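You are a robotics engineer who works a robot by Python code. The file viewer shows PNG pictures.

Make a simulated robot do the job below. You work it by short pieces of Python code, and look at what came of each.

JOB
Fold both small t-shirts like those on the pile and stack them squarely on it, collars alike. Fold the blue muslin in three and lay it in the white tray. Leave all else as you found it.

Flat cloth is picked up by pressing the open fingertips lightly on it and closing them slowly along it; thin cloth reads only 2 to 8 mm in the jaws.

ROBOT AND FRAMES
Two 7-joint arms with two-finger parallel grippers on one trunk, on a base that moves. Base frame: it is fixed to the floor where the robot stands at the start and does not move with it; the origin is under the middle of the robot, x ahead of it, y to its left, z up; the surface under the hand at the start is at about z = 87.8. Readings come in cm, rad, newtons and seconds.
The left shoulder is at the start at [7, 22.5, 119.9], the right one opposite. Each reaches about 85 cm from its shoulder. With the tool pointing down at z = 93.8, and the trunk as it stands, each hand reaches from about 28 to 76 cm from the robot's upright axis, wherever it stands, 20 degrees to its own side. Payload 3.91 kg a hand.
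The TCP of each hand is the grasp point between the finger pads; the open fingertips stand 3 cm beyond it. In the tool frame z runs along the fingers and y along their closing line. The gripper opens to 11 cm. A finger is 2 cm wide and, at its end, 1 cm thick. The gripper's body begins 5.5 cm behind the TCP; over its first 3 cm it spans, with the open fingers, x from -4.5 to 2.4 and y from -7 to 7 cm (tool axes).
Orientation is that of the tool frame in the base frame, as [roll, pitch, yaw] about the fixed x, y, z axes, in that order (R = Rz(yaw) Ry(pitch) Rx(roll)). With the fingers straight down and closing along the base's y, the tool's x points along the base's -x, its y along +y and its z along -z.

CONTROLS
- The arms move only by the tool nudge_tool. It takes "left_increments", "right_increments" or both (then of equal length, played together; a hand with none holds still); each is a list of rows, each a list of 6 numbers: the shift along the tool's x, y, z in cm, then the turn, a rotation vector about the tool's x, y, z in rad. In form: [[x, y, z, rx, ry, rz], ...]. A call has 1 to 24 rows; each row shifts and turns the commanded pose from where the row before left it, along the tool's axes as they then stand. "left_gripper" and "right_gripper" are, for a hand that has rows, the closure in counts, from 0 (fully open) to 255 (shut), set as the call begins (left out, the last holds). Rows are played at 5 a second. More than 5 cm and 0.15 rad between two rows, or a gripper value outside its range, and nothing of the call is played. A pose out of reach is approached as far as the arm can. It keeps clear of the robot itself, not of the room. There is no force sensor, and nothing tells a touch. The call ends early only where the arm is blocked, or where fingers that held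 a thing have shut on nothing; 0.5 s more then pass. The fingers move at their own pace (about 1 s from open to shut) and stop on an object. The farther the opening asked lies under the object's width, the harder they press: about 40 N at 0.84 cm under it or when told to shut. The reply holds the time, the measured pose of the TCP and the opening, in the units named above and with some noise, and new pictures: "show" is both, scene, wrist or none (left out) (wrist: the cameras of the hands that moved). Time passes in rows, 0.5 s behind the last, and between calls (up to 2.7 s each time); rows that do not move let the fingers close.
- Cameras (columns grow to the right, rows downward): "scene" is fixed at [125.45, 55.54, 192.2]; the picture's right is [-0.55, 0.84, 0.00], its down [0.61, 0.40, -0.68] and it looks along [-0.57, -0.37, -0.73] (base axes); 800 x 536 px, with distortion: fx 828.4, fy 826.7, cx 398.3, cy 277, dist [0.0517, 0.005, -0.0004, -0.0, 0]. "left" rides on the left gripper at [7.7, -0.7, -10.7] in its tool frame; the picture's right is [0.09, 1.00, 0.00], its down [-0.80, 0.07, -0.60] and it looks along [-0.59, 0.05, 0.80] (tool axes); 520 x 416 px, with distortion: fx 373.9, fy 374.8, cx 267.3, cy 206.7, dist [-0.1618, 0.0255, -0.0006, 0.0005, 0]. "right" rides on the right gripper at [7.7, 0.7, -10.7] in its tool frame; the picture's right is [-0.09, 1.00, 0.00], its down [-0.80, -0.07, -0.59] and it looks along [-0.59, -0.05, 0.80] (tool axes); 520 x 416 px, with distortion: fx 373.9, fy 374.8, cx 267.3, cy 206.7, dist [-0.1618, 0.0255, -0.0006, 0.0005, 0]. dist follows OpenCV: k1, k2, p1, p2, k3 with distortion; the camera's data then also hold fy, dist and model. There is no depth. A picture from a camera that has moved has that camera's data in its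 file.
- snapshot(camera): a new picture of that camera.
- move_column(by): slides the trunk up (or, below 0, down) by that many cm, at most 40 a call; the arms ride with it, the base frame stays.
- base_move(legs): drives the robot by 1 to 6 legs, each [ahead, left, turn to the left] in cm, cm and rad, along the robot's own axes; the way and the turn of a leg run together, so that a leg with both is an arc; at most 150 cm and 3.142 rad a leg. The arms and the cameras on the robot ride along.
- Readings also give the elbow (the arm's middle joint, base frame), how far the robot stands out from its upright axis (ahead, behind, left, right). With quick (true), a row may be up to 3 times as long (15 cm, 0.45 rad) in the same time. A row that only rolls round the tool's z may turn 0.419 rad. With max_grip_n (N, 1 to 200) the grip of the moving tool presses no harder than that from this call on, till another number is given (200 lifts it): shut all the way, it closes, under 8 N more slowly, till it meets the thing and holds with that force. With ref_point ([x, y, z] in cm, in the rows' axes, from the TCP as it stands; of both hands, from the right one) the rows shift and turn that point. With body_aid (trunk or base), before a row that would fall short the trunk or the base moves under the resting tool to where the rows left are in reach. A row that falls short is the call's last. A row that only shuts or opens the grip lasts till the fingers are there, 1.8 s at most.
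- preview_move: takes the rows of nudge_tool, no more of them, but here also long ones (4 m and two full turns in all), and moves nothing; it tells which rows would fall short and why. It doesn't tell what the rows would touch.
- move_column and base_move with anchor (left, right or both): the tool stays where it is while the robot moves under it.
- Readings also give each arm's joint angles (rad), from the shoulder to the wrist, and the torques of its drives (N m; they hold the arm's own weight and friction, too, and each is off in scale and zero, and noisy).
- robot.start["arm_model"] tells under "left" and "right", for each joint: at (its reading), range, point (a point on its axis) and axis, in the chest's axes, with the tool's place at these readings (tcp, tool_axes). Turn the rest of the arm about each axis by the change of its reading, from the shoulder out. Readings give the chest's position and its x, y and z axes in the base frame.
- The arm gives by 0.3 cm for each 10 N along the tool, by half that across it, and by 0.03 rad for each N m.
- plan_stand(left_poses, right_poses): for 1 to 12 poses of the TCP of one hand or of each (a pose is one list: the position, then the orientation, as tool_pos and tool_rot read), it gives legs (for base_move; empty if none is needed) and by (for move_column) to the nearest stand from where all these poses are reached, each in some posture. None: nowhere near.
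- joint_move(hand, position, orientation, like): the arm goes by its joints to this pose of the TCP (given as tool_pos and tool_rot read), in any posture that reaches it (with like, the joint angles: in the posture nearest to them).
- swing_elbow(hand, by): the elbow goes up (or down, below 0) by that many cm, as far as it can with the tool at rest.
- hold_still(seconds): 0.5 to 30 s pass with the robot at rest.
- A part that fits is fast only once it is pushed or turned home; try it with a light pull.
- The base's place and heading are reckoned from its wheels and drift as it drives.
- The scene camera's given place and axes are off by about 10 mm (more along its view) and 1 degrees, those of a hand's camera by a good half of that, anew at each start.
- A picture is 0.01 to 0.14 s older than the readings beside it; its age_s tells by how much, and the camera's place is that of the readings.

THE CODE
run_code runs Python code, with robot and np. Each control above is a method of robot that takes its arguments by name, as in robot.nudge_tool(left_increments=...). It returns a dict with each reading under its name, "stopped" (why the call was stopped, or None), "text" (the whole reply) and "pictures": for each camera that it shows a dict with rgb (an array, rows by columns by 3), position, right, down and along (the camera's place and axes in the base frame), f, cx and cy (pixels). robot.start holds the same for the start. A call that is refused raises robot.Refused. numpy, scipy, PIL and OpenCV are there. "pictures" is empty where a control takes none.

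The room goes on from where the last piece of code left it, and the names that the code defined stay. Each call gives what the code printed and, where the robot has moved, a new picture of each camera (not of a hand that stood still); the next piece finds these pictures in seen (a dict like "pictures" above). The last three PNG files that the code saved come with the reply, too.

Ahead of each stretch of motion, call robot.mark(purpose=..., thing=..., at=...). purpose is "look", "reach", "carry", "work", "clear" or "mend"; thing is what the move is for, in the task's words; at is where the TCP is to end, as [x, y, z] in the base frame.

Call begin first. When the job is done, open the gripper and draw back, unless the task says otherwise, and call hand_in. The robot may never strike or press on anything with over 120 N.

Request:
begin()

```text
The code runs in /workdir/runs/start0.
clock: 0.0
left_tool_pos: [39.76, 42.6, 104.6]
left_tool_rot: [-3.14, -0.002, 3.142]
left_opening: 11.02
left_joint angles: [-0.099, 2.272, -0.019, 1.962, -1.138, 0.581, 2.124]
left_joint torques: [9.71, 10.24, 6.09, -4.66, -0.17, 0.01, 0.01]
left_elbow: [10.9, 45.5, 138.9]
right_tool_pos: [30.65, 3.46, 114.84]
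right_tool_rot: [3.14, 0.0, -3.142]
right_opening: 11.02
right_joint angles: [2.723, 0.187, -1.883, 2.026, -0.878, 0.962, -2.695]
right_joint torques: [8.52, 4.53, 3.73, -6.66, 0.01, 0.02, -0.15]
right_elbow: [19.7, -26.2, 146.9]
trunk travel left (down, up): [-69.4, 24.6]
robot x, y, heading: [-0.02, 0.02, -0.003]
stands out: [45.0, 26.0, 53.0, 33.0]
chest position: [0.34, 0.22, 119.89]
chest axes: [[1.0, 0.0, -0.0028], [0.0, 1.0, -0.0018], [0.0028, 0.0018, 1.0]]
at 0 s; pictures: scene, right, left
```

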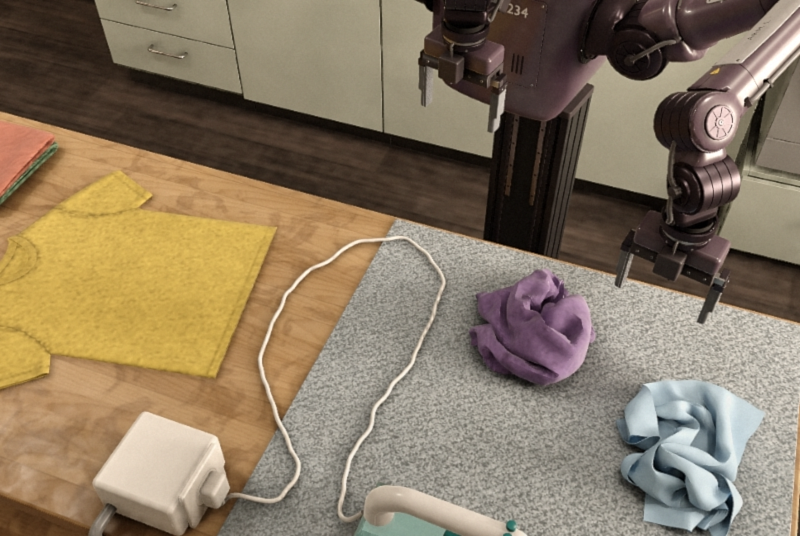

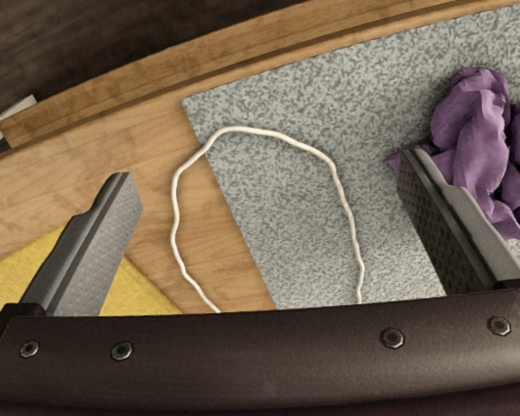

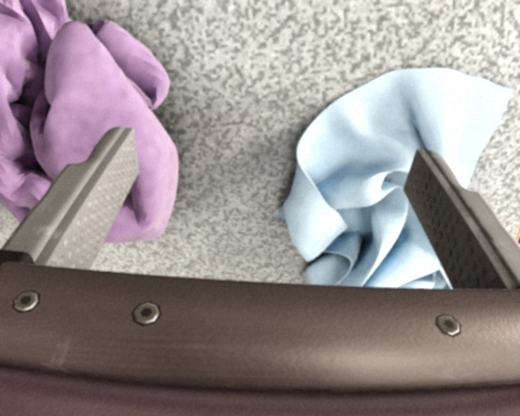

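```python
import numpy as np, cv2, json
from PIL import Image
s=robot.start
for k,v in s.items():
    if k=='pictures':
        for c,p in v.items():
            print(c,{a:(b if a!='rgb' else b.shape) for a,b in p.items()})
    else: print(k,v)
im=s['pictures']['scene']['rgb']
Image.fromarray(im).resize((1600,1072),Image.LANCZOS).save('sc.png')
print([m for m in dir(robot) if not m.startswith('_')])
```

```text
stopped None
text clock: 0.0
left_tool_pos: [39.76, 42.6, 104.6]
left_tool_rot: [-3.14, -0.002, 3.142]
left_opening: 11.02
left_joint angles: [-0.099, 2.272, -0.019, 1.962, -1.138, 0.581, 2.124]
left_joint torques: [9.71, 10.24, 6.09, -4.66, -0.17, 0.01, 0.01]
left_elbow: [10.9, 45.5, 138.9]
right_tool_pos: [30.65, 3.46, 114.84]
right_tool_rot: [3.14, 0.0, -3.142]
right_opening: 11.02
right_joint angles: [2.723, 0.187, -1.883, 2.026, -0.878, 0.962, -2.695]
right_joint torques: [8.52, 4.53, 3.73, -6.66, 0.01, 0.02, -0.15]
right_elbow: [19.7, -26.2, 146.9]
trunk travel left (down, up): [-69.4, 24.6]
robot x, y, heading: [-0.02, 0.02, -0.003]
stands out: [45.0, 26.0, 53.0, 33.0]
chest position: [0.34, 0.22, 119.89]
chest axes: [[1.0, 0.0, -0.0028], [0.0, 1.0, -0.0018], [0.0028, 0.0018, 1.0]]
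clock 0.0
left_tool_pos [39.76, 42.6, 104.6]
left_tool_rot [-3.14, -0.002, 3.142]
left_opening 11.02
left_joint angles [-0.099, 2.272, -0.019, 1.962, -1.138, 0.581, 2.124]
left_joint torques [9.71, 10.24, 6.09, -4.66, -0.17, 0.01, 0.01]
left_elbow [10.9, 45.5, 138.9]
right_tool_pos [30.65, 3.46, 114.84]
right_tool_rot [3.14, 0.0, -3.142]
right_opening 11.02
right_joint angles [2.723, 0.187, -1.883, 2.026, -0.878, 0.962, -2.695]
right_joint torques [8.52, 4.53, 3.73, -6.66, 0.01, 0.02, -0.15]
right_elbow [19.7, -26.2, 146.9]
trunk travel left (down, up) [-69.4, 24.6]
robot x, y, heading [-0.02, 0.02, -0.003]
stands out [45.0, 26.0, 53.0, 33.0]
chest position [0.34, 0.22, 119.89]
chest axes [[1.0, 0.0, -0.0028], [0.0, 1.0, -0.0018], [0.0028, 0.0018, 1.0]]
scene {'position': array([125.45,  55.54, 192.2 ]), 'right': array([-0.5486,  0.8361,  0.    ]), 'down': array([ 0.6141,  0.4029, -0.6787]), 'along': array([-0.5675, -0.3723, -0.7344]), 'f': 828.4, 'cx': 398.3, 'cy': 277.0, 'fy': 826.7, 'dist': array([ 0.0517,  0.005 , -0.0004, -0.    ,  0.    ]), 'model': 'radial', 'age_s': 0.054, 'rgb': (536, 800, 3)}
right {'position': array([ 22.8 ,   4.1 , 125.53]), 'right': array([0.0889, 0.9961, 0.0025]), 'down': array([ 0.8009, -0.073 ,  0.5943]), 'along': array([ 0.5922, -0.0509, -0.8042]), 'f': 373.9, 'cx': 267.3, 'cy': 206.7, 'fy': 374.8, 'dist': array([-0.1618,  0.0255, -0.0006,  0.0005,  0.    ]), 'model': 'radial', 'age_s': 0.028, 'rgb': (416, 520, 3)}
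left {'position': array([ 32.11,  41.91, 115.31]), 'right': array([-8.760e-02,  9.961e-01,  4.000e-04]), 'down': array([0.8013, 0.0701, 0.5941]), 'along': array([ 0.5918,  0.0524, -0.8043]), 'f': 373.9, 'cx': 267.3, 'cy': 206.7, 'fy': 374.8, 'dist': array([-0.1618,  0.0255, -0.0006,  0.0005,  0.    ]), 'model': 'radial', 'age_s': 0.04, 'rgb': (416, 520, 3)}
arm_model {'left': {'at': [-0.09948, 2.27172, -0.01868, 1.96192, -1.13761, 0.58085, 2.12337], 'range': [[-1.15192, 2.96706], [-0.40143, 2.56563], [-2.56563, 2.56563], [0.03491, 2.51327], [-1.46608, 1.46608], [-2.00713, 2.00713], [-3.00197, 3.00197]], 'point': [[6.66, 15.28, 0.07], [6.66, 22.28, 0.08], [7.22, 29.15, 5.87], [10.52, 45.2, 19.16], [36.9, 38.65, 10.36], [39.09, 42.17, 4.11], [39.11, 42.18, -1.39]], 'axis': [[0.0, -1.0, -0.0018], [0.9953, 0.0002, -0.0964], [-0.0622, -0.7631, -0.6433], [-0.0923, 0.6461, -0.7576], [-0.4363, -0.7102, -0.5525], [-0.8511, 0.525, -0.0027], [-0.0046, -0.0025, 1.0]], 'slides': [False, False, False, False, False, False, False], 'tcp': [39.17, 42.22, -14.89], 'tool_axes': [[-1.0, 0.0001, -0.0046], [0.0001, 1.0, 0.0025], [0.0046, 0.0025, -1.0]]}, 'right': {'at': [2.72289, 0.1871, -1.88338, 2.0272, -0.8779, 0.96185, -2.69409], 'range': [[-1.15192, 2.96706], [-0.40143, 2.56563], [-2.56563, 2.56563], [0.03491, 2.51327], [-1.46608, 1.46608], [-2.00713, 2.00713], [-3.00197, 3.00197]], 'point': [[6.66, -15.72, 0.01], [6.66, -22.72, 0.0], [10.23, -24.41, 8.08], [19.27, -26.48, 27.03], [24.34, 0.28, 18.4], [29.91, 2.96, 14.15], [29.93, 2.99, 8.65]], 'axis': [[0.0, -1.0, -0.0018], [0.9148, 0.0007, -0.4039], [0.3969, -0.1877, 0.8985], [-0.8474, 0.3013, 0.4372], [0.5117, 0.2435, 0.8239], [-0.4322, 0.9018, 0.0019], [0.005, 0.0045, -1.0]], 'slides': [False, False, False, False, False, False, False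], 'tcp': [30.0, 3.05, -4.85], 'tool_axes': [[-1.0, 0.0006, -0.005], [0.0006, 1.0, 0.0045], [0.005, 0.0045, -1.0]]}}
['Refused', 'start']
at 0 s; pictures: sc.png
```

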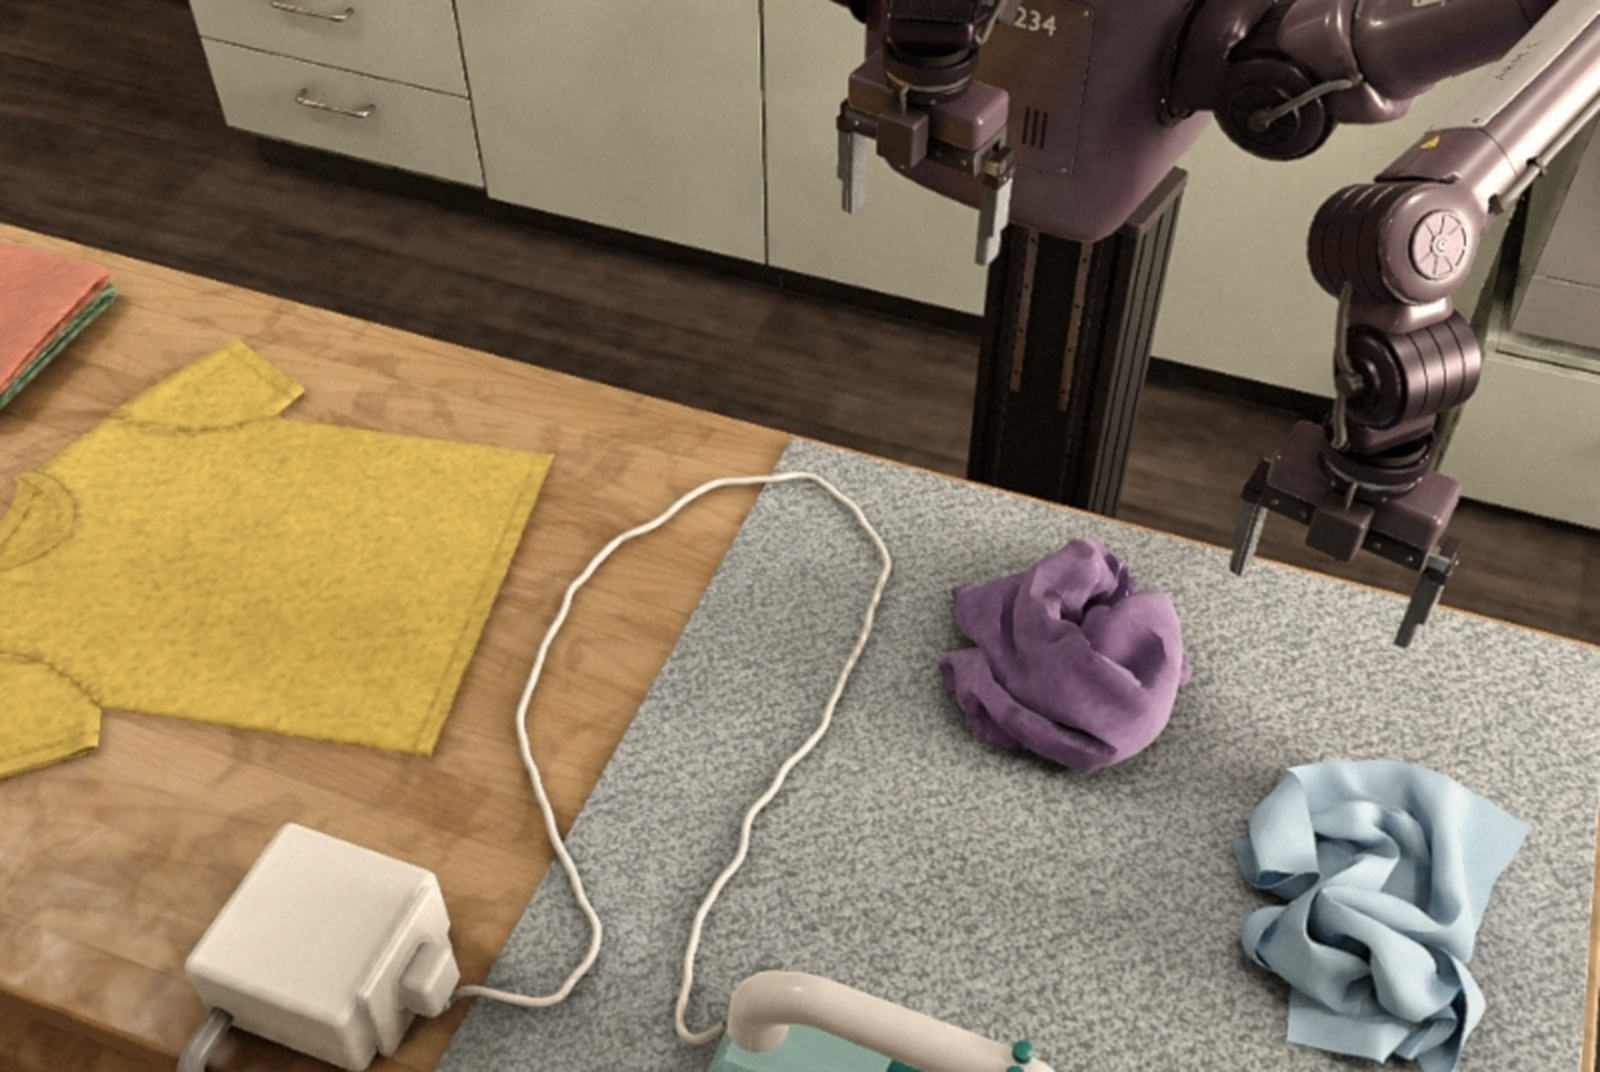

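```python
from scipy.spatial.transform import Rotation as Rot
from PIL import ImageDraw
ZT=87.8
def Kof(p): return np.array([[p['f'],0,p['cx']],[0,p.get('fy',p['f']),p['cy']],[0,0,1.]])
def Rof(p): return np.array([p['right'],p['down'],p['along']],float)
def proj(p,P):
    P=np.atleast_2d(np.array(P,float)); c=(P-p['position'])@Rof(p).T
    x=c[:,0]/c[:,2]; y=c[:,1]/c[:,2]; k1,k2,p1,p2,k3=p['dist']; r2=x*x+y*y
    d=1+k1*r2+k2*r2**2+k3*r2**3
    xd=x*d+2*p1*x*y+p2*(r2+2*x*x); yd=y*d+p1*(r2+2*y*y)+2*p2*x*y
    uv=np.stack([p['f']*xd+p['cx'],p['fy']*yd+p['cy']],1)
    uv[(c[:,2]<=0.5)|(r2>2.0)]=-1e4
    return uv
def ray(p,uv):
    uv=np.array(uv,float).reshape(-1,1,2)
    n=cv2.undistortPointsIter(uv,Kof(p),np.array(p['dist'],float),None,None,(3,100,1e-9)).reshape(-1,2)
    d=np.c_[n,np.ones(len(n))]@Rof(p)
    return d/np.linalg.norm(d,axis=1)[:,None]
def unproj(p,uv,z=ZT):
    d=ray(p,uv); t=(z-p['position'][2])/d[:,2]
    return p['position']+d*t[:,None]
def tri(obs):
    A=np.zeros((3,3));b=np.zeros(3)
    for p,uv in obs:
        d=ray(p,uv)[0]; M=np.eye(3)-np.outer(d,d); A+=M; b+=M@p['position']
    X=np.linalg.solve(A,b)
    return X,[float(np.linalg.norm(np.cross(X-p['position'],ray(p,uv)[0]))) for p,uv in obs]
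def top(p,x0,x1,y0,y1,s=10,z=ZT,grid=5,name=None):
    # picture: up = +x, left = +y
    H=int((x1-x0)*s);W=int((y1-y0)*s)
    X,Y=np.meshgrid(x1-(np.arange(H)+.5)/s,y1-(np.arange(W)+.5)/s,indexing='ij')
    uv=proj(p,np.c_[X.ravel(),Y.ravel(),np.full(X.size,z)]).astype(np.float32)
    im=cv2.remap(p['rgb'],uv[:,0].reshape(H,W),uv[:,1].reshape(H,W),cv2.INTER_CUBIC)
    if name is None: return im
    I=Image.fromarray(im);D=ImageDraw.Draw(I,'RGBA')
    for x in np.arange(np.ceil(x0/grid)*grid,x1,grid):
        r=(x1-x)*s; D.line([(0,r),(W,r)],fill=(255,255,255,60)); D.text((2,r),f'{x:g}',fill=(255,0,0,255))
    for y in np.arange(np.ceil(y0/grid)*grid,y1,grid):
        c=(y1-y)*s; D.line([(c,0),(c,H)],fill=(255,255,255,60)); D.text((c+2,2),f'{y:g}',fill=(255,0,0,255))
    I.save(name); return im
def crop(p,u0,v0,u1,v1,k,name,g=20):
    I=Image.fromarray(p['rgb'][v0:v1,u0:u1]).resize(((u1-u0)*k,(v1-v0)*k),Image.BICUBIC);D=ImageDraw.Draw(I,'RGBA')
    if g:
        for u in range(-(-u0//g)*g,u1,g): D.line([((u-u0+.5)*k,0),((u-u0+.5)*k,8)],fill=(255,0,0,255)); D.text(((u-u0+.5)*k+2,8),str(u),fill=(255,0,0,255))
        for v in range(-(-v0//g)*g,v1,g): D.line([(0,(v-v0+.5)*k),(8,(v-v0+.5)*k)],fill=(255,0,0,255)); D.text((10,(v-v0+.5)*k-5),str(v),fill=(255,0,0,255))
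    I.save(name)
P0=s['pictures']
top(P0['scene'],15,100,-85,75,s=10,name='top.png',grid=10)
top(P0['right'],15,70,-40,50,s=10,name='topr.png',grid=10)
top(P0['left'],15,80,5,85,s=10,name='topl.png',grid=10)
```

```text
at 0 s; pictures: top.png, topr.png, topl.png
```

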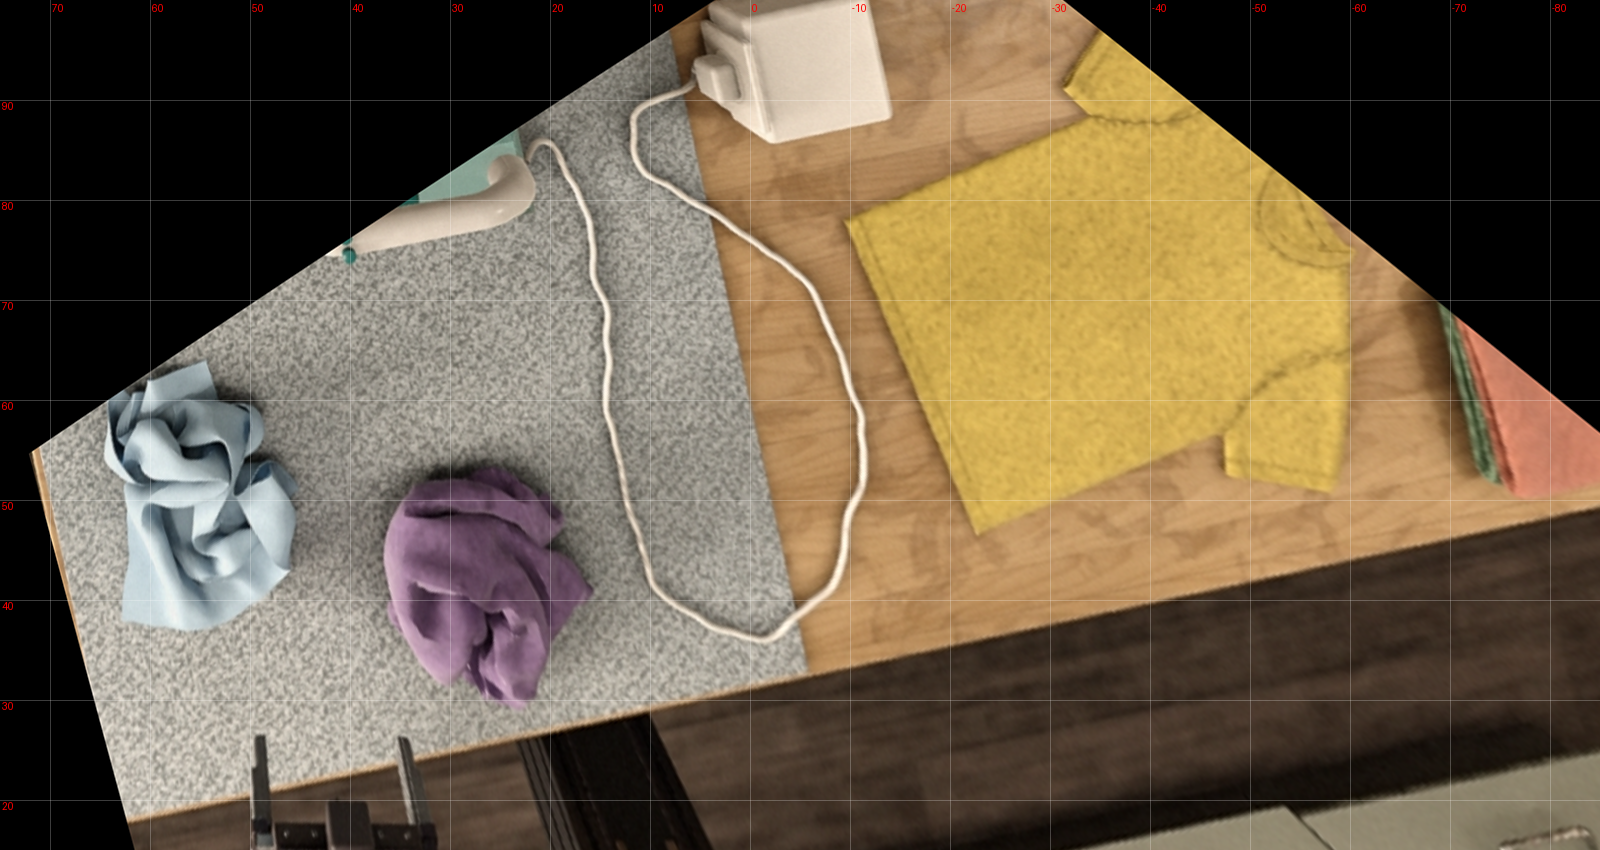

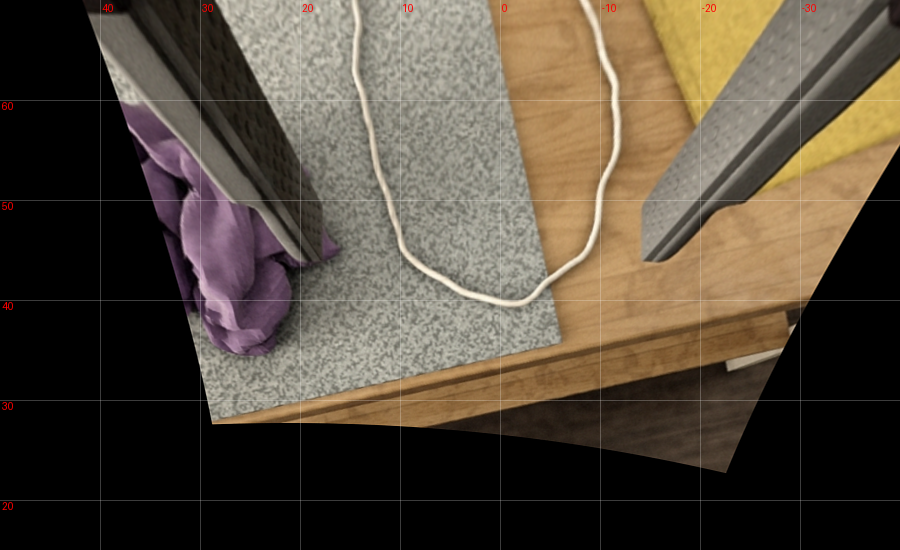

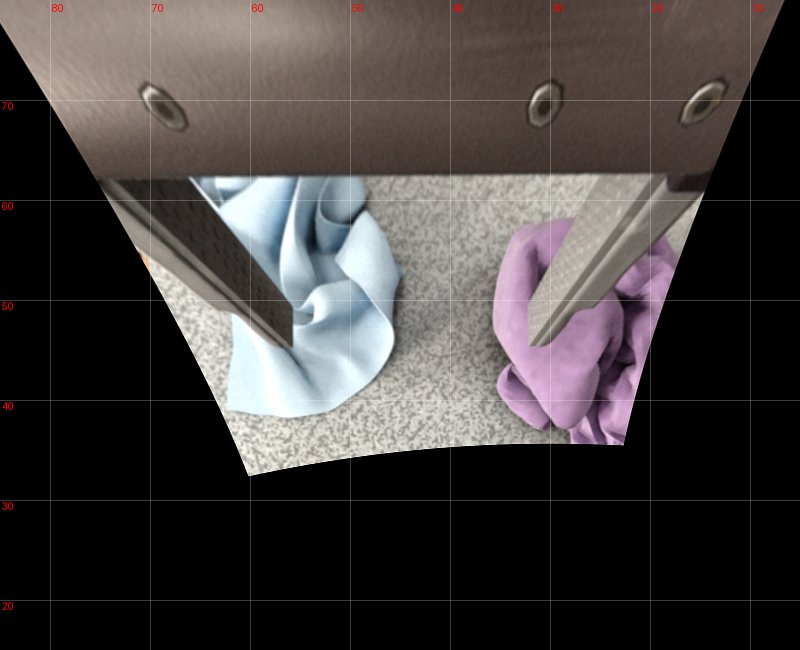

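```python
def Rrpy(r): return Rot.from_euler('xyz',r).as_matrix()
def tips(st,h):
    R=Rrpy(st[h+'_tool_rot']);p=np.array(st[h+'_tool_pos']);o=st[h+'_opening']/2
    return np.array([p+R@np.array([0,sg*(o+.5),3]) for sg in(-1,1)])
for h in('left','right'):
    print(h,tips(s,h),proj(P0['scene'],tips(s,h)),proj(P0[h],tips(s,h)))
crop(P0['right'],0,0,520,416,3,'a.png')
crop(P0['scene'],0,100,300,420,4,'b.png')
crop(P0['scene'],390,0,760,340,4,'c.png')
```

```text
left [[ 39.75646925  36.58522773 101.60958163]
 [ 39.75153467  48.60521147 101.59043798]] [[610.24173854 285.27521636]
 [690.12851128 319.88598152]] [[125.00611248 149.73903396]
 [404.91482013 170.81191889]]
right [[ 30.6475538   -2.54521392 111.83043196]
 [ 30.6524501    9.47476984 111.84957565]] [[419.56620282 110.13148185]
 [484.48651956 135.19062806]] [[131.41550107 175.29587565]
 [409.71398453 153.68540401]]
at 0 s; pictures: a.png, b.png, c.png
```

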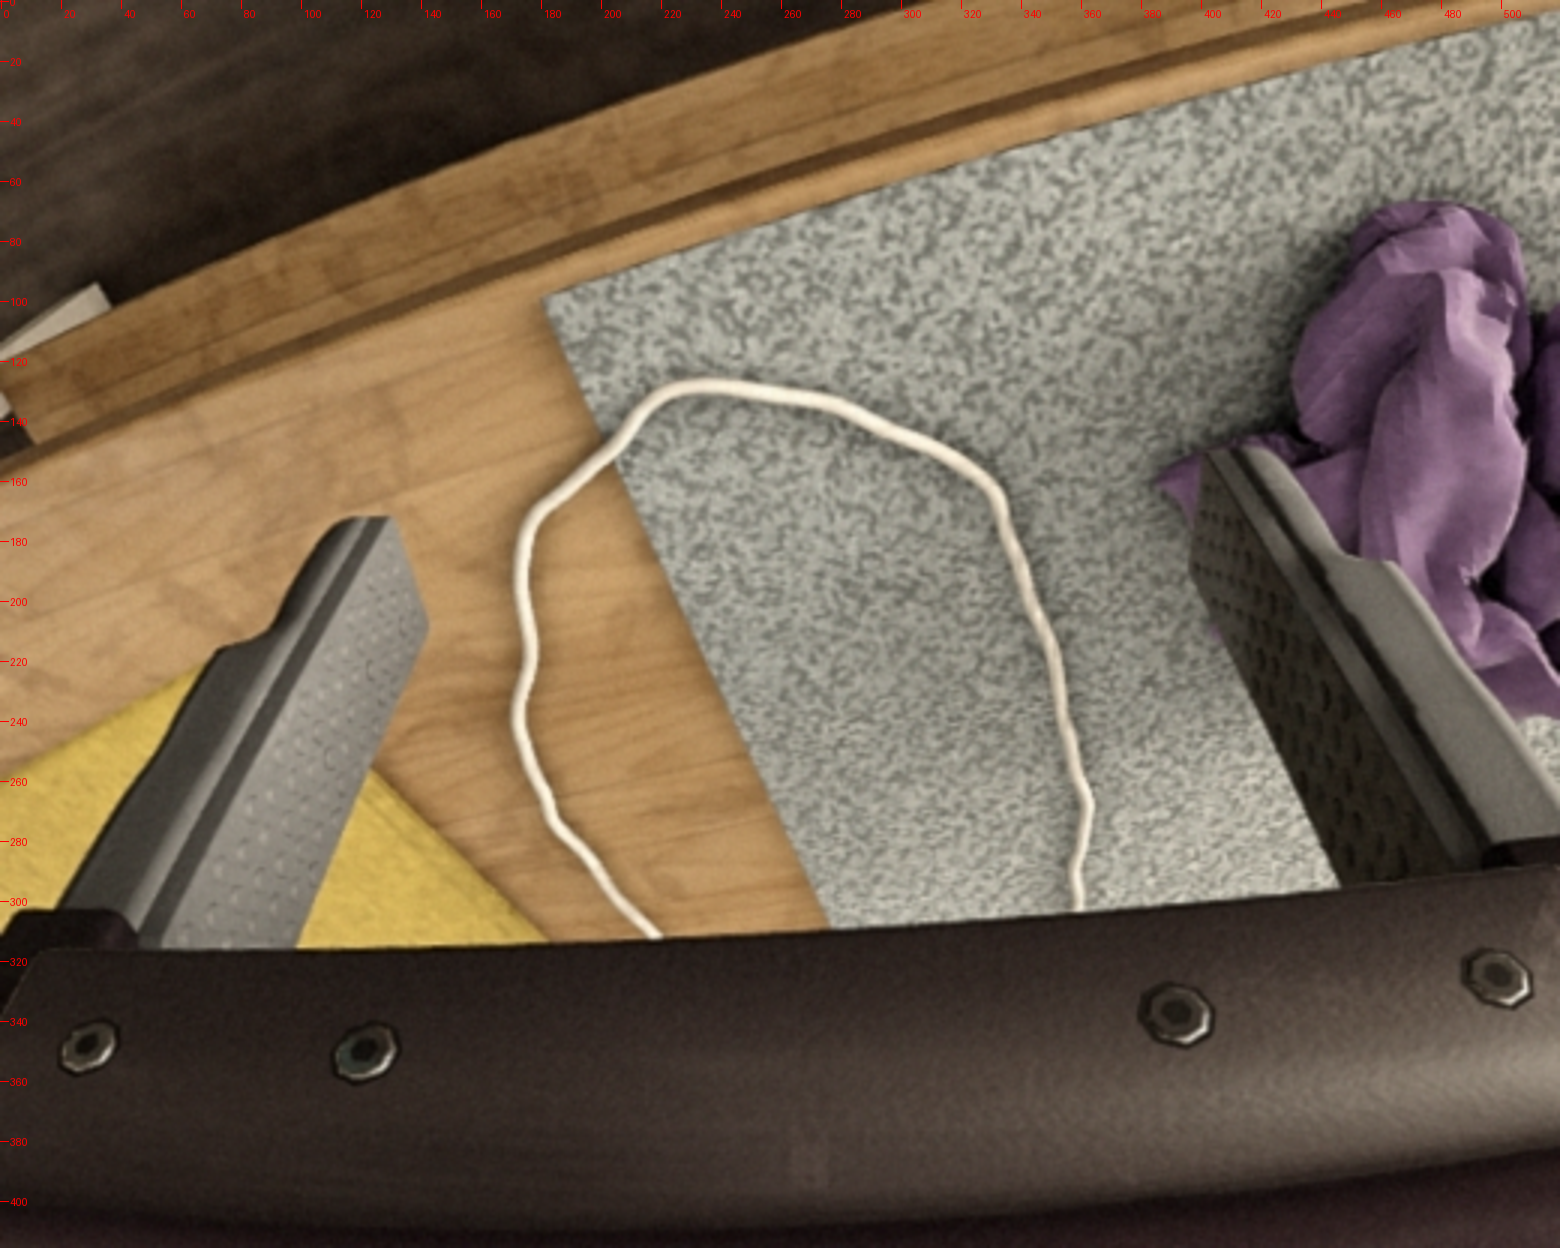

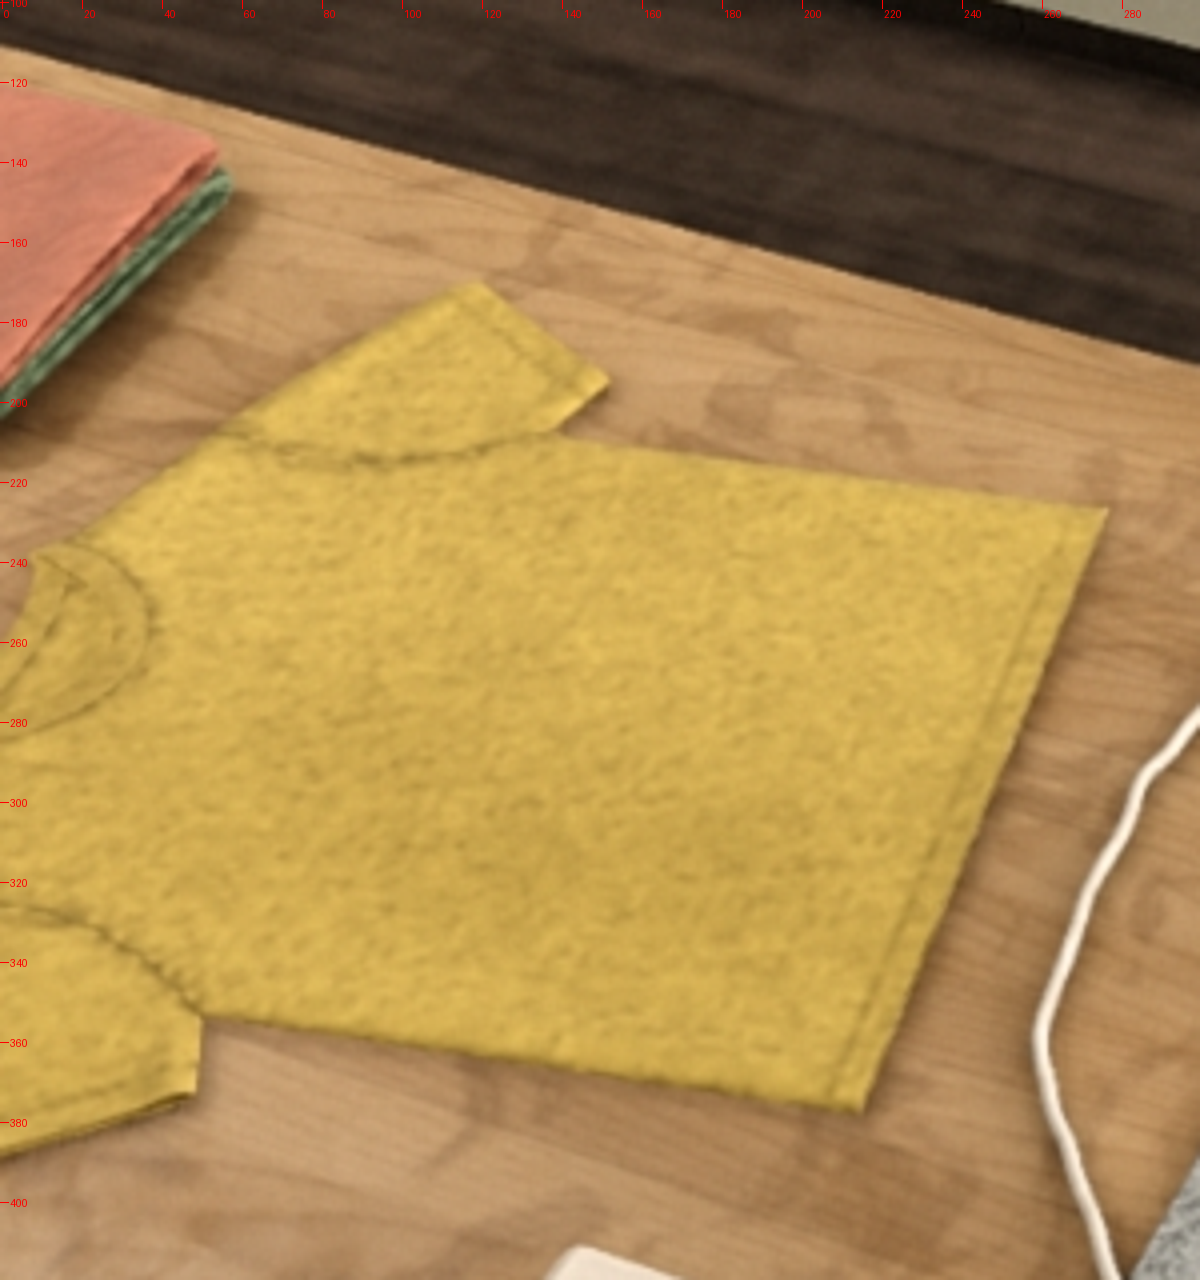

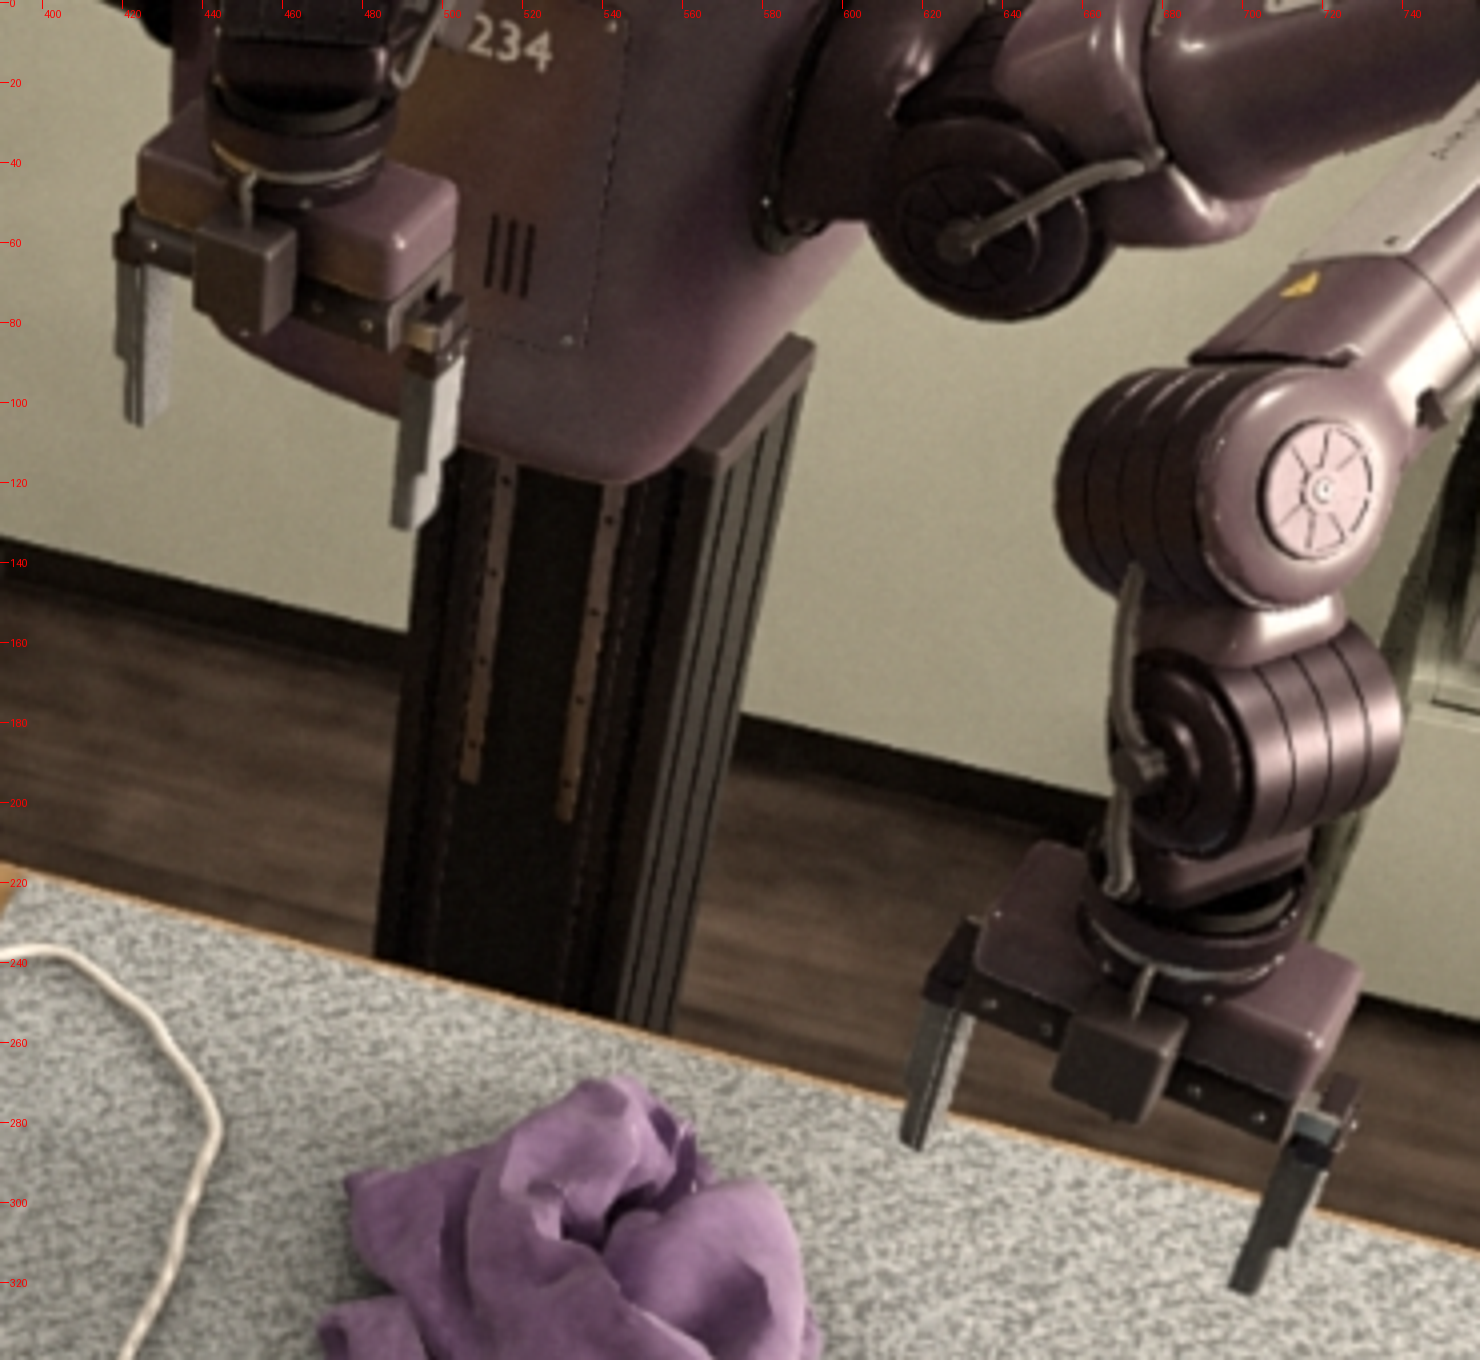

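```python
from scipy.spatial.transform import Slerp
import pickle, copy
TH=0.215
def Rz(a): return Rot.from_euler('z',a).as_matrix()
def Ry(a): return Rot.from_euler('y',a).as_matrix()
def Rx(a): return Rot.from_euler('x',a).as_matrix()
TW=Rz(TH)   # table axes -> base axes
R0=np.diag([-1.,1,-1])
def ori(yaw=0,fwd=0,side=0):
    # fingers down, turned by yaw; then tips leaned ahead by fwd and to the left by side (table axes)
    return Rx(side)@Ry(-fwd)@Rz(yaw)@R0
def picT(p):
    q=dict(p)
    for k in('position','right','down','along'): q[k]=TW.T@np.array(p[k],float)
    return q
ST={'r':s}; CMD={}; LOG=[]
def meas(h,r=None):
    r=r or ST['r']; return TW.T@np.array(r[h+'_tool_pos'],float),TW.T@Rrpy(r[h+'_tool_rot'])
def sync(hs=('left','right')):
    for h in hs: CMD[h]=meas(h)
sync()
def baseT():
    x,y,a=ST['r']['robot x, y, heading']; p=TW.T@np.array([x,y,0]); return np.array([p[0],p[1],a-TH])
def rep():
    r=ST['r']
    for h in('left','right'):
        p,R=meas(h); e=p-CMD[h][0]; er=np.linalg.norm(Rot.from_matrix(R@CMD[h][1].T).as_rotvec())
        print(h,p.round(2),'err',e.round(2),round(er,3),'open',r[h+'_opening'],'q',np.round(r[h+'_joint angles'],2),'elb',(TW.T@np.array(r[h+'_elbow'])).round(0))
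    print('t',r['clock'],'base',baseT().round(3),'chest z',r['chest position'][2],'stopped',r['stopped'])
def mark(purpose,thing,at): robot.mark(purpose=purpose,thing=thing,at=[float(v) for v in TW@np.array(at,float)])
def rows_of(start,poses):
    p,R=start; out=[]
    for q,Q in poses:
        out.append([float(v) for v in np.r_[R.T@(q-p),Rot.from_matrix(R.T@Q).as_rotvec()]]); p,R=q,Q
    return out
def dense(W,step=4.5,rstep=0.14,smooth=0,ease=False):
    # W: hand -> list of (pos,R or None); equal lengths
    hs=list(W); K={}
    for h in hs:
        k=[CMD[h]]
        for w in W[h]:
            p,R=w if isinstance(w,tuple) else (w,None)
            k.append((np.array(p,float),k[-1][1] if R is None else R))
        K[h]=k
    n=len(K[hs[0]])-1; st=np.broadcast_to(step,(n,))
    c=[max(max(np.linalg.norm(K[h][i+1][0]-K[h][i][0])/st[i],np.linalg.norm(Rot.from_matrix(K[h][i+1][1]@K[h][i][1].T).as_rotvec())/rstep) for h in hs)+1e-6 for i in range(n)]
    T=np.r_[0,np.cumsum(c)]; N=max(1,int(np.ceil(T[-1]-1e-3))); t=np.linspace(0,T[-1],N+1)
    out={}
    for h in hs:
        P=np.array([np.interp(t,T,[k[0][j] for k in K[h]]) for j in range(3)]).T
        for _ in range(smooth): P[1:-1]=.25*P[:-2]+.5*P[1:-1]+.25*P[2:]
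        Rs=Slerp(T,Rot.from_matrix([k[1] for k in K[h]]))(np.clip(t,0,T[-1])).as_matrix()
        out[h]=list(zip(P[1:],Rs[1:]))
    return out
def cnt(o): return int(round(np.clip(255*(1-o/11.0),0,255)))
def play(D,lo=None,ro=None,show='none',quiet=False,**kw):
    N=len(next(iter(D.values()))); nc=-(-N//24); b=np.linspace(0,N,nc+1).round().astype(int)
    for i in range(nc):
        a={h+'_increments':rows_of(CMD[h],D[h][b[i]:b[i+1]]) for h in D}
        if i==0:
            if lo is not None:a['left_gripper']=cnt(lo)
            if ro is not None:a['right_gripper']=cnt(ro)
        if i==nc-1 and show!='none': a['show']=show
        r=robot.nudge_tool(**a,**kw); ST['r']=r
        for h in D: CMD[h]=D[h][b[i+1]-1]
        if r['stopped'] or 'short' in r['text']:
            print('!!',r['stopped'],[l for l in r['text'].split('\n') if ':' not in l[:22] or 'short' in l]); rep(); sync(list(D)); return False
    if not quiet: rep()
    return True
def go(L=None,R=None,lo=None,ro=None,step=4.5,rstep=.14,smooth=0,**kw):
    W={h:w for h,w in(('left',L),('right',R)) if w is not None}
    return play(dense(W,step,rstep,smooth),lo,ro,**kw)
def prev(L=None,R=None,full=False):
    a={}
    for h,w in(('left',L),('right',R)):
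        if w is None: continue
        k=[];Q=CMD[h][1]
        for x in w:
            p,Rr=x if isinstance(x,tuple) else (x,None)
            Q=Q if Rr is None else Rr; k.append((np.array(p,float),Q))
        a[h+'_increments']=rows_of(CMD[h],k)
    r=robot.preview_move(**a); print(r['text'] if full else r['text'][:700]); return r
def snap(*cams):
    o={}
    for c in cams or('scene','left','right'):
        r=robot.snapshot(camera=c); o[c]=picT(r['pictures'][c]); o[c]['cam']=c; o[c]['pose']={h:meas(h) for h in('left','right')}; o[c]['base']=baseT(); o[c]['open']={h:ST['r'][h+'_opening'] for h in('left','right')}
    LOG.append(o); return o
def drive(u,v,a=0,**kw):
    b=baseT(); da=a-b[2]; d=Rz(-b[2])@np.array([u-b[0],v-b[1],0])
    # arc leg: body-fixed twist
    if abs(da)>1e-4:
        S=np.array([[np.sin(da),-(1-np.cos(da))],[1-np.cos(da),np.sin(da)]])/da; l=np.linalg.solve(S,d[:2])
    else: l=d[:2]
    r=robot.base_move(legs=[[float(l[0]),float(l[1]),float(da)]],**kw); ST['r']=r; sync(); rep(); return r
S0=snap()
rep()
top(S0['scene'],20,115,-110,70,s=9,name='top.png',grid=10)
r=prev(L=[([38,22,128],ori(-TH,.15))],R=[([32,-26,128],ori(-TH,.15))],full=True)
```

```text
left [ 47.93  33.14 104.6 ] err [0. 0. 0.] 0.0 open 11.02 q [-0.1   2.27 -0.02  1.96 -1.14  0.58  2.12] elb [ 20.  42. 139.]
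right [ 30.68  -3.16 114.84] err [0. 0. 0.] 0.0 open 11.02 q [ 2.72  0.19 -1.88  2.03 -0.88  0.96 -2.7 ] elb [ 14. -30. 147.]
t 0.0 base [-0.015  0.024 -0.218] chest z 119.89 stopped None
left hand would fall short: row 1 (row 1: joint 2, 5 at its end (1 is at the shoulder); short by 1.7 cm and 0.0 rad; the last pose is in reach with the trunk moved by 5.0 cm; with body_aid the robot looks for a place from which the rows are in reach)
right hand would fall short: row 1 (row 1: joint 1, 7 at its end (1 is at the shoulder); short by 14.8 cm and 0.07 rad; the last pose is in reach with the trunk moved by 5.0 cm; with body_aid the robot looks for a place from which the rows are in reach)
at 0 s; pictures: scene, top.png
```

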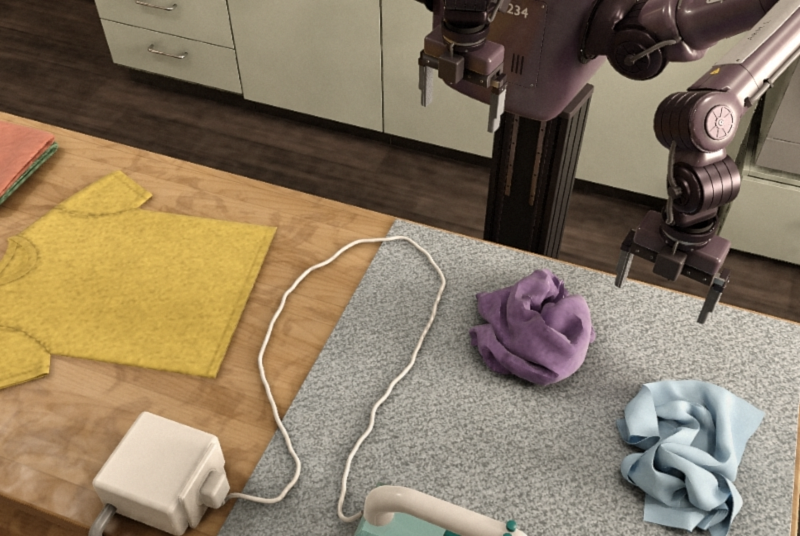

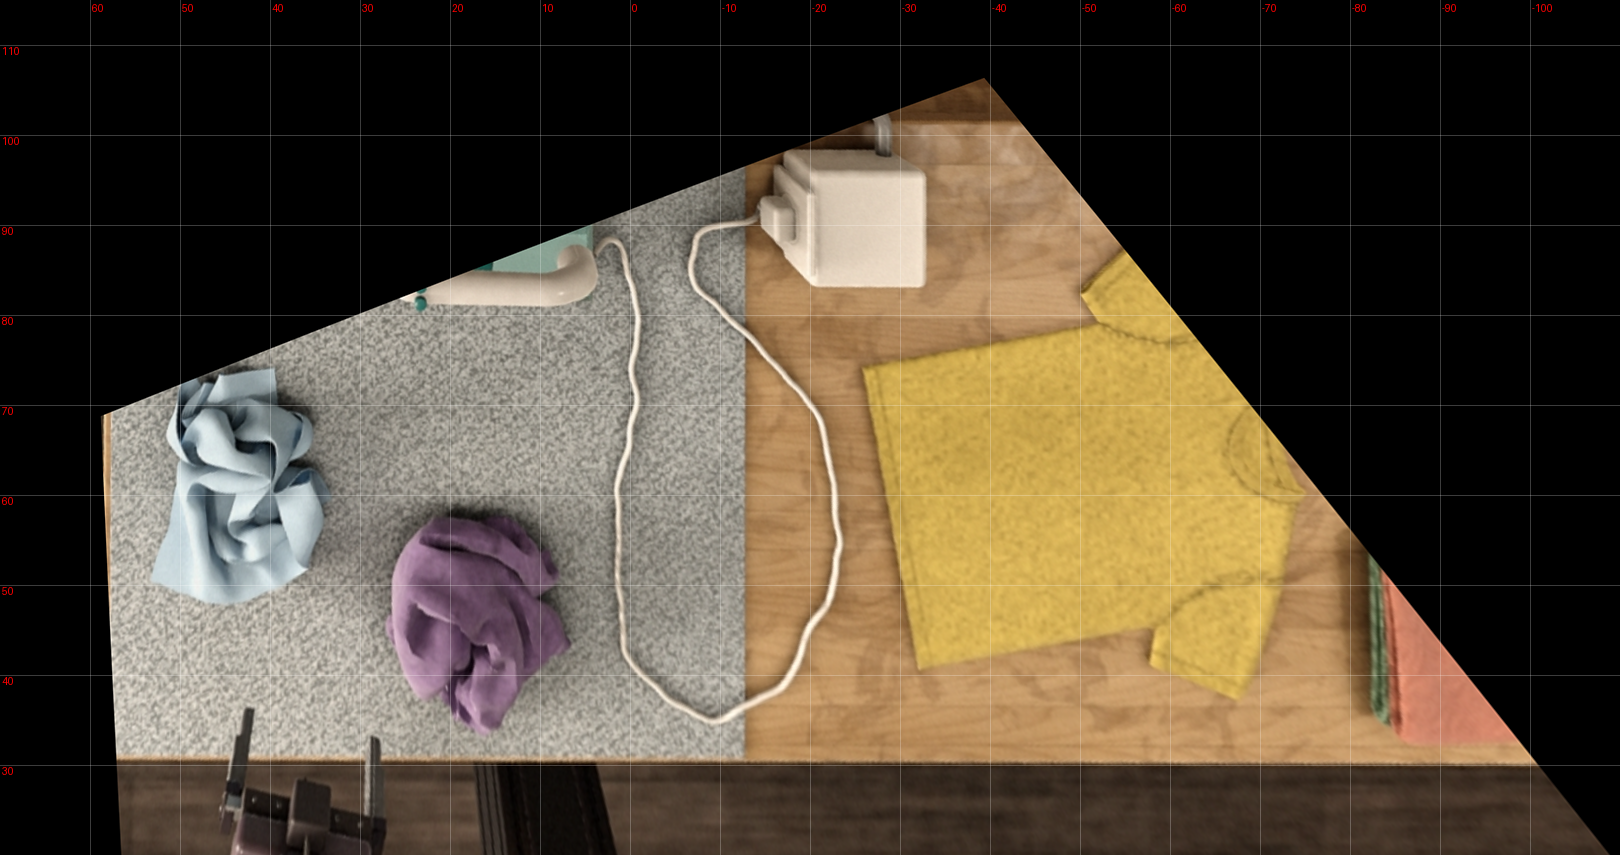

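```python
AM=s['arm_model']
def rod(a,t):
    K=np.array([[0,-a[2],a[1]],[a[2],0,-a[0]],[-a[1],a[0],0]]); return np.eye(3)+np.sin(t)*K+(1-np.cos(t))*K@K
for h in AM:
    m=AM[h]; m['A']=np.array(m['axis'])/np.linalg.norm(m['axis'],axis=1)[:,None]; m['P']=np.array(m['point']); m['lim']=np.array(m['range'])
    U,_,V=np.linalg.svd(np.array(m['tool_axes']).T); m['Rt']=U@V
def fk(h,q,jac=False):
    m=AM[h];R=np.eye(3);t=np.zeros(3);ax=[];pt=[]
    for i in range(7):
        a=R@m['A'][i];p=R@m['P'][i]+t;ax.append(a);pt.append(p)
        Q=rod(a,q[i]-m['at'][i]);R=Q@R;t=Q@(t-p)+p
    p=R@np.array(m['tcp'])+t;Rt=R@m['Rt']
    if not jac: return p,Rt,np.array(pt)
    ax=np.array(ax);pt=np.array(pt)
    return p,Rt,np.r_[np.cross(ax,p-pt).T/30,ax.T]
def ik(h,p,R,q0,it=60,ns=.15):
    lim=AM[h]['lim'];q=np.array(q0,float);mid=lim.mean(1);hw=(lim[:,1]-lim[:,0])/2
    for k in range(it):
        a,B,J=fk(h,q,True);e=np.r_[(p-a)/30,Rot.from_matrix(R@B.T).as_rotvec()]
        Ji=J.T@np.linalg.inv(J@J.T+2e-3*np.eye(6));x=(q-mid)/hw
        dq=Ji@e+((np.eye(7)-np.linalg.pinv(J)@J)@(-ns*x**5/hw) if k<it-8 else 0)
        dq*=min(1,.3/(np.abs(dq).max()+1e-9));q=np.clip(q+dq,lim[:,0]+.02,lim[:,1]-.02)
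    a,B,_=fk(h,q);return q,np.linalg.norm(p-a)+30*np.linalg.norm(Rot.from_matrix(R@B.T).as_rotvec())
def marg(h,q): l=AM[h]['lim'];return np.minimum(q-l[:,0],l[:,1]-q).min()
rng=np.random.default_rng(0)
for h,sg in(('left',1),('right',-1)):
  for p,yaw in(([45,20*sg,91-120],0),([45,20*sg,91-120],1.57),([45,20*sg,91-120],-1.57),([38,22*sg,0],0)):
    print(h,p,yaw);sol=[]
    for k in range(25):
        l=AM[h]['lim'];q,e=ik(h,np.array(p,float),ori(yaw),rng.uniform(l[:,0],l[:,1]),it=120,ns=.6)
        if e<.3 and not any(np.abs(q-x).max()<.3 for x in sol): sol.append(q);print('  ',q.round(2),round(marg(h,q),2),fk(h,q)[2][3].round(0))
```

```text
left [45, 20, -29] 0
   [-1.04  2.49  0.78  1.92 -1.01  0.25  2.74] 0.08 [29. 39. 11.]
   [ 1.9   0.76 -2.08  1.89 -1.23  0.14  2.66] 0.24 [29. 42.  7.]
left [45, 20, -29] 1.57
   [-1.01  2.52  0.73  1.92 -0.97  0.26 -1.96] 0.05 [29. 39. 12.]
   [ 1.95  0.74 -2.16  1.89 -1.18  0.17 -2.04] 0.29 [29. 41.  8.]
left [45, 20, -29] -1.57
   [ 1.94  0.75 -2.14  1.89 -1.19  0.16  1.1 ] 0.27 [29. 41.  8.]
   [-1.02  2.51  0.74  1.92 -0.98  0.26  1.18] 0.05 [29. 39. 12.]
left [38, 22, 0] 0
   [ 2.92  0.65 -2.37  1.99 -1.43  0.95  2.54] 0.03 [13. 39. 24.]
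   [-0.14  2.55  0.66  2.01 -1.31  1.    2.57] 0.02 [12. 38. 25.]
right [45, -20, -29] 0
   [-1.05  2.5   0.79  1.92 -1.02  0.25  2.75] 0.07 [ 29. -40.  11.]
   [ 1.9   0.75 -2.09  1.89 -1.23  0.14  2.67] 0.24 [ 29. -42.   7.]
right [45, -20, -29] 1.57
   [ 1.94  0.73 -2.14  1.89 -1.19  0.16  1.11] 0.28 [ 29. -42.   8.]
   [-1.02  2.52  0.75  1.92 -0.98  0.26  1.19] 0.05 [ 29. -39.  12.]
right [45, -20, -29] -1.57
   [ 1.96  0.73 -2.16  1.89 -1.18  0.17 -2.03] 0.29 [ 29. -41.   8.]
   [-1.01  2.52  0.74  1.92 -0.98  0.26 -1.95] 0.04 [ 29. -39.  12.]
right [38, -22, 0] 0
   [-0.15  2.55  0.69  2.   -1.32  1.    2.58] 0.02 [ 12. -39.  25.]
   [ 2.92  0.64 -2.36  1.99 -1.43  0.96  2.55] 0.04 [ 13. -40.  24.]
at 0 s; pictures: none, as the robot has not moved
```

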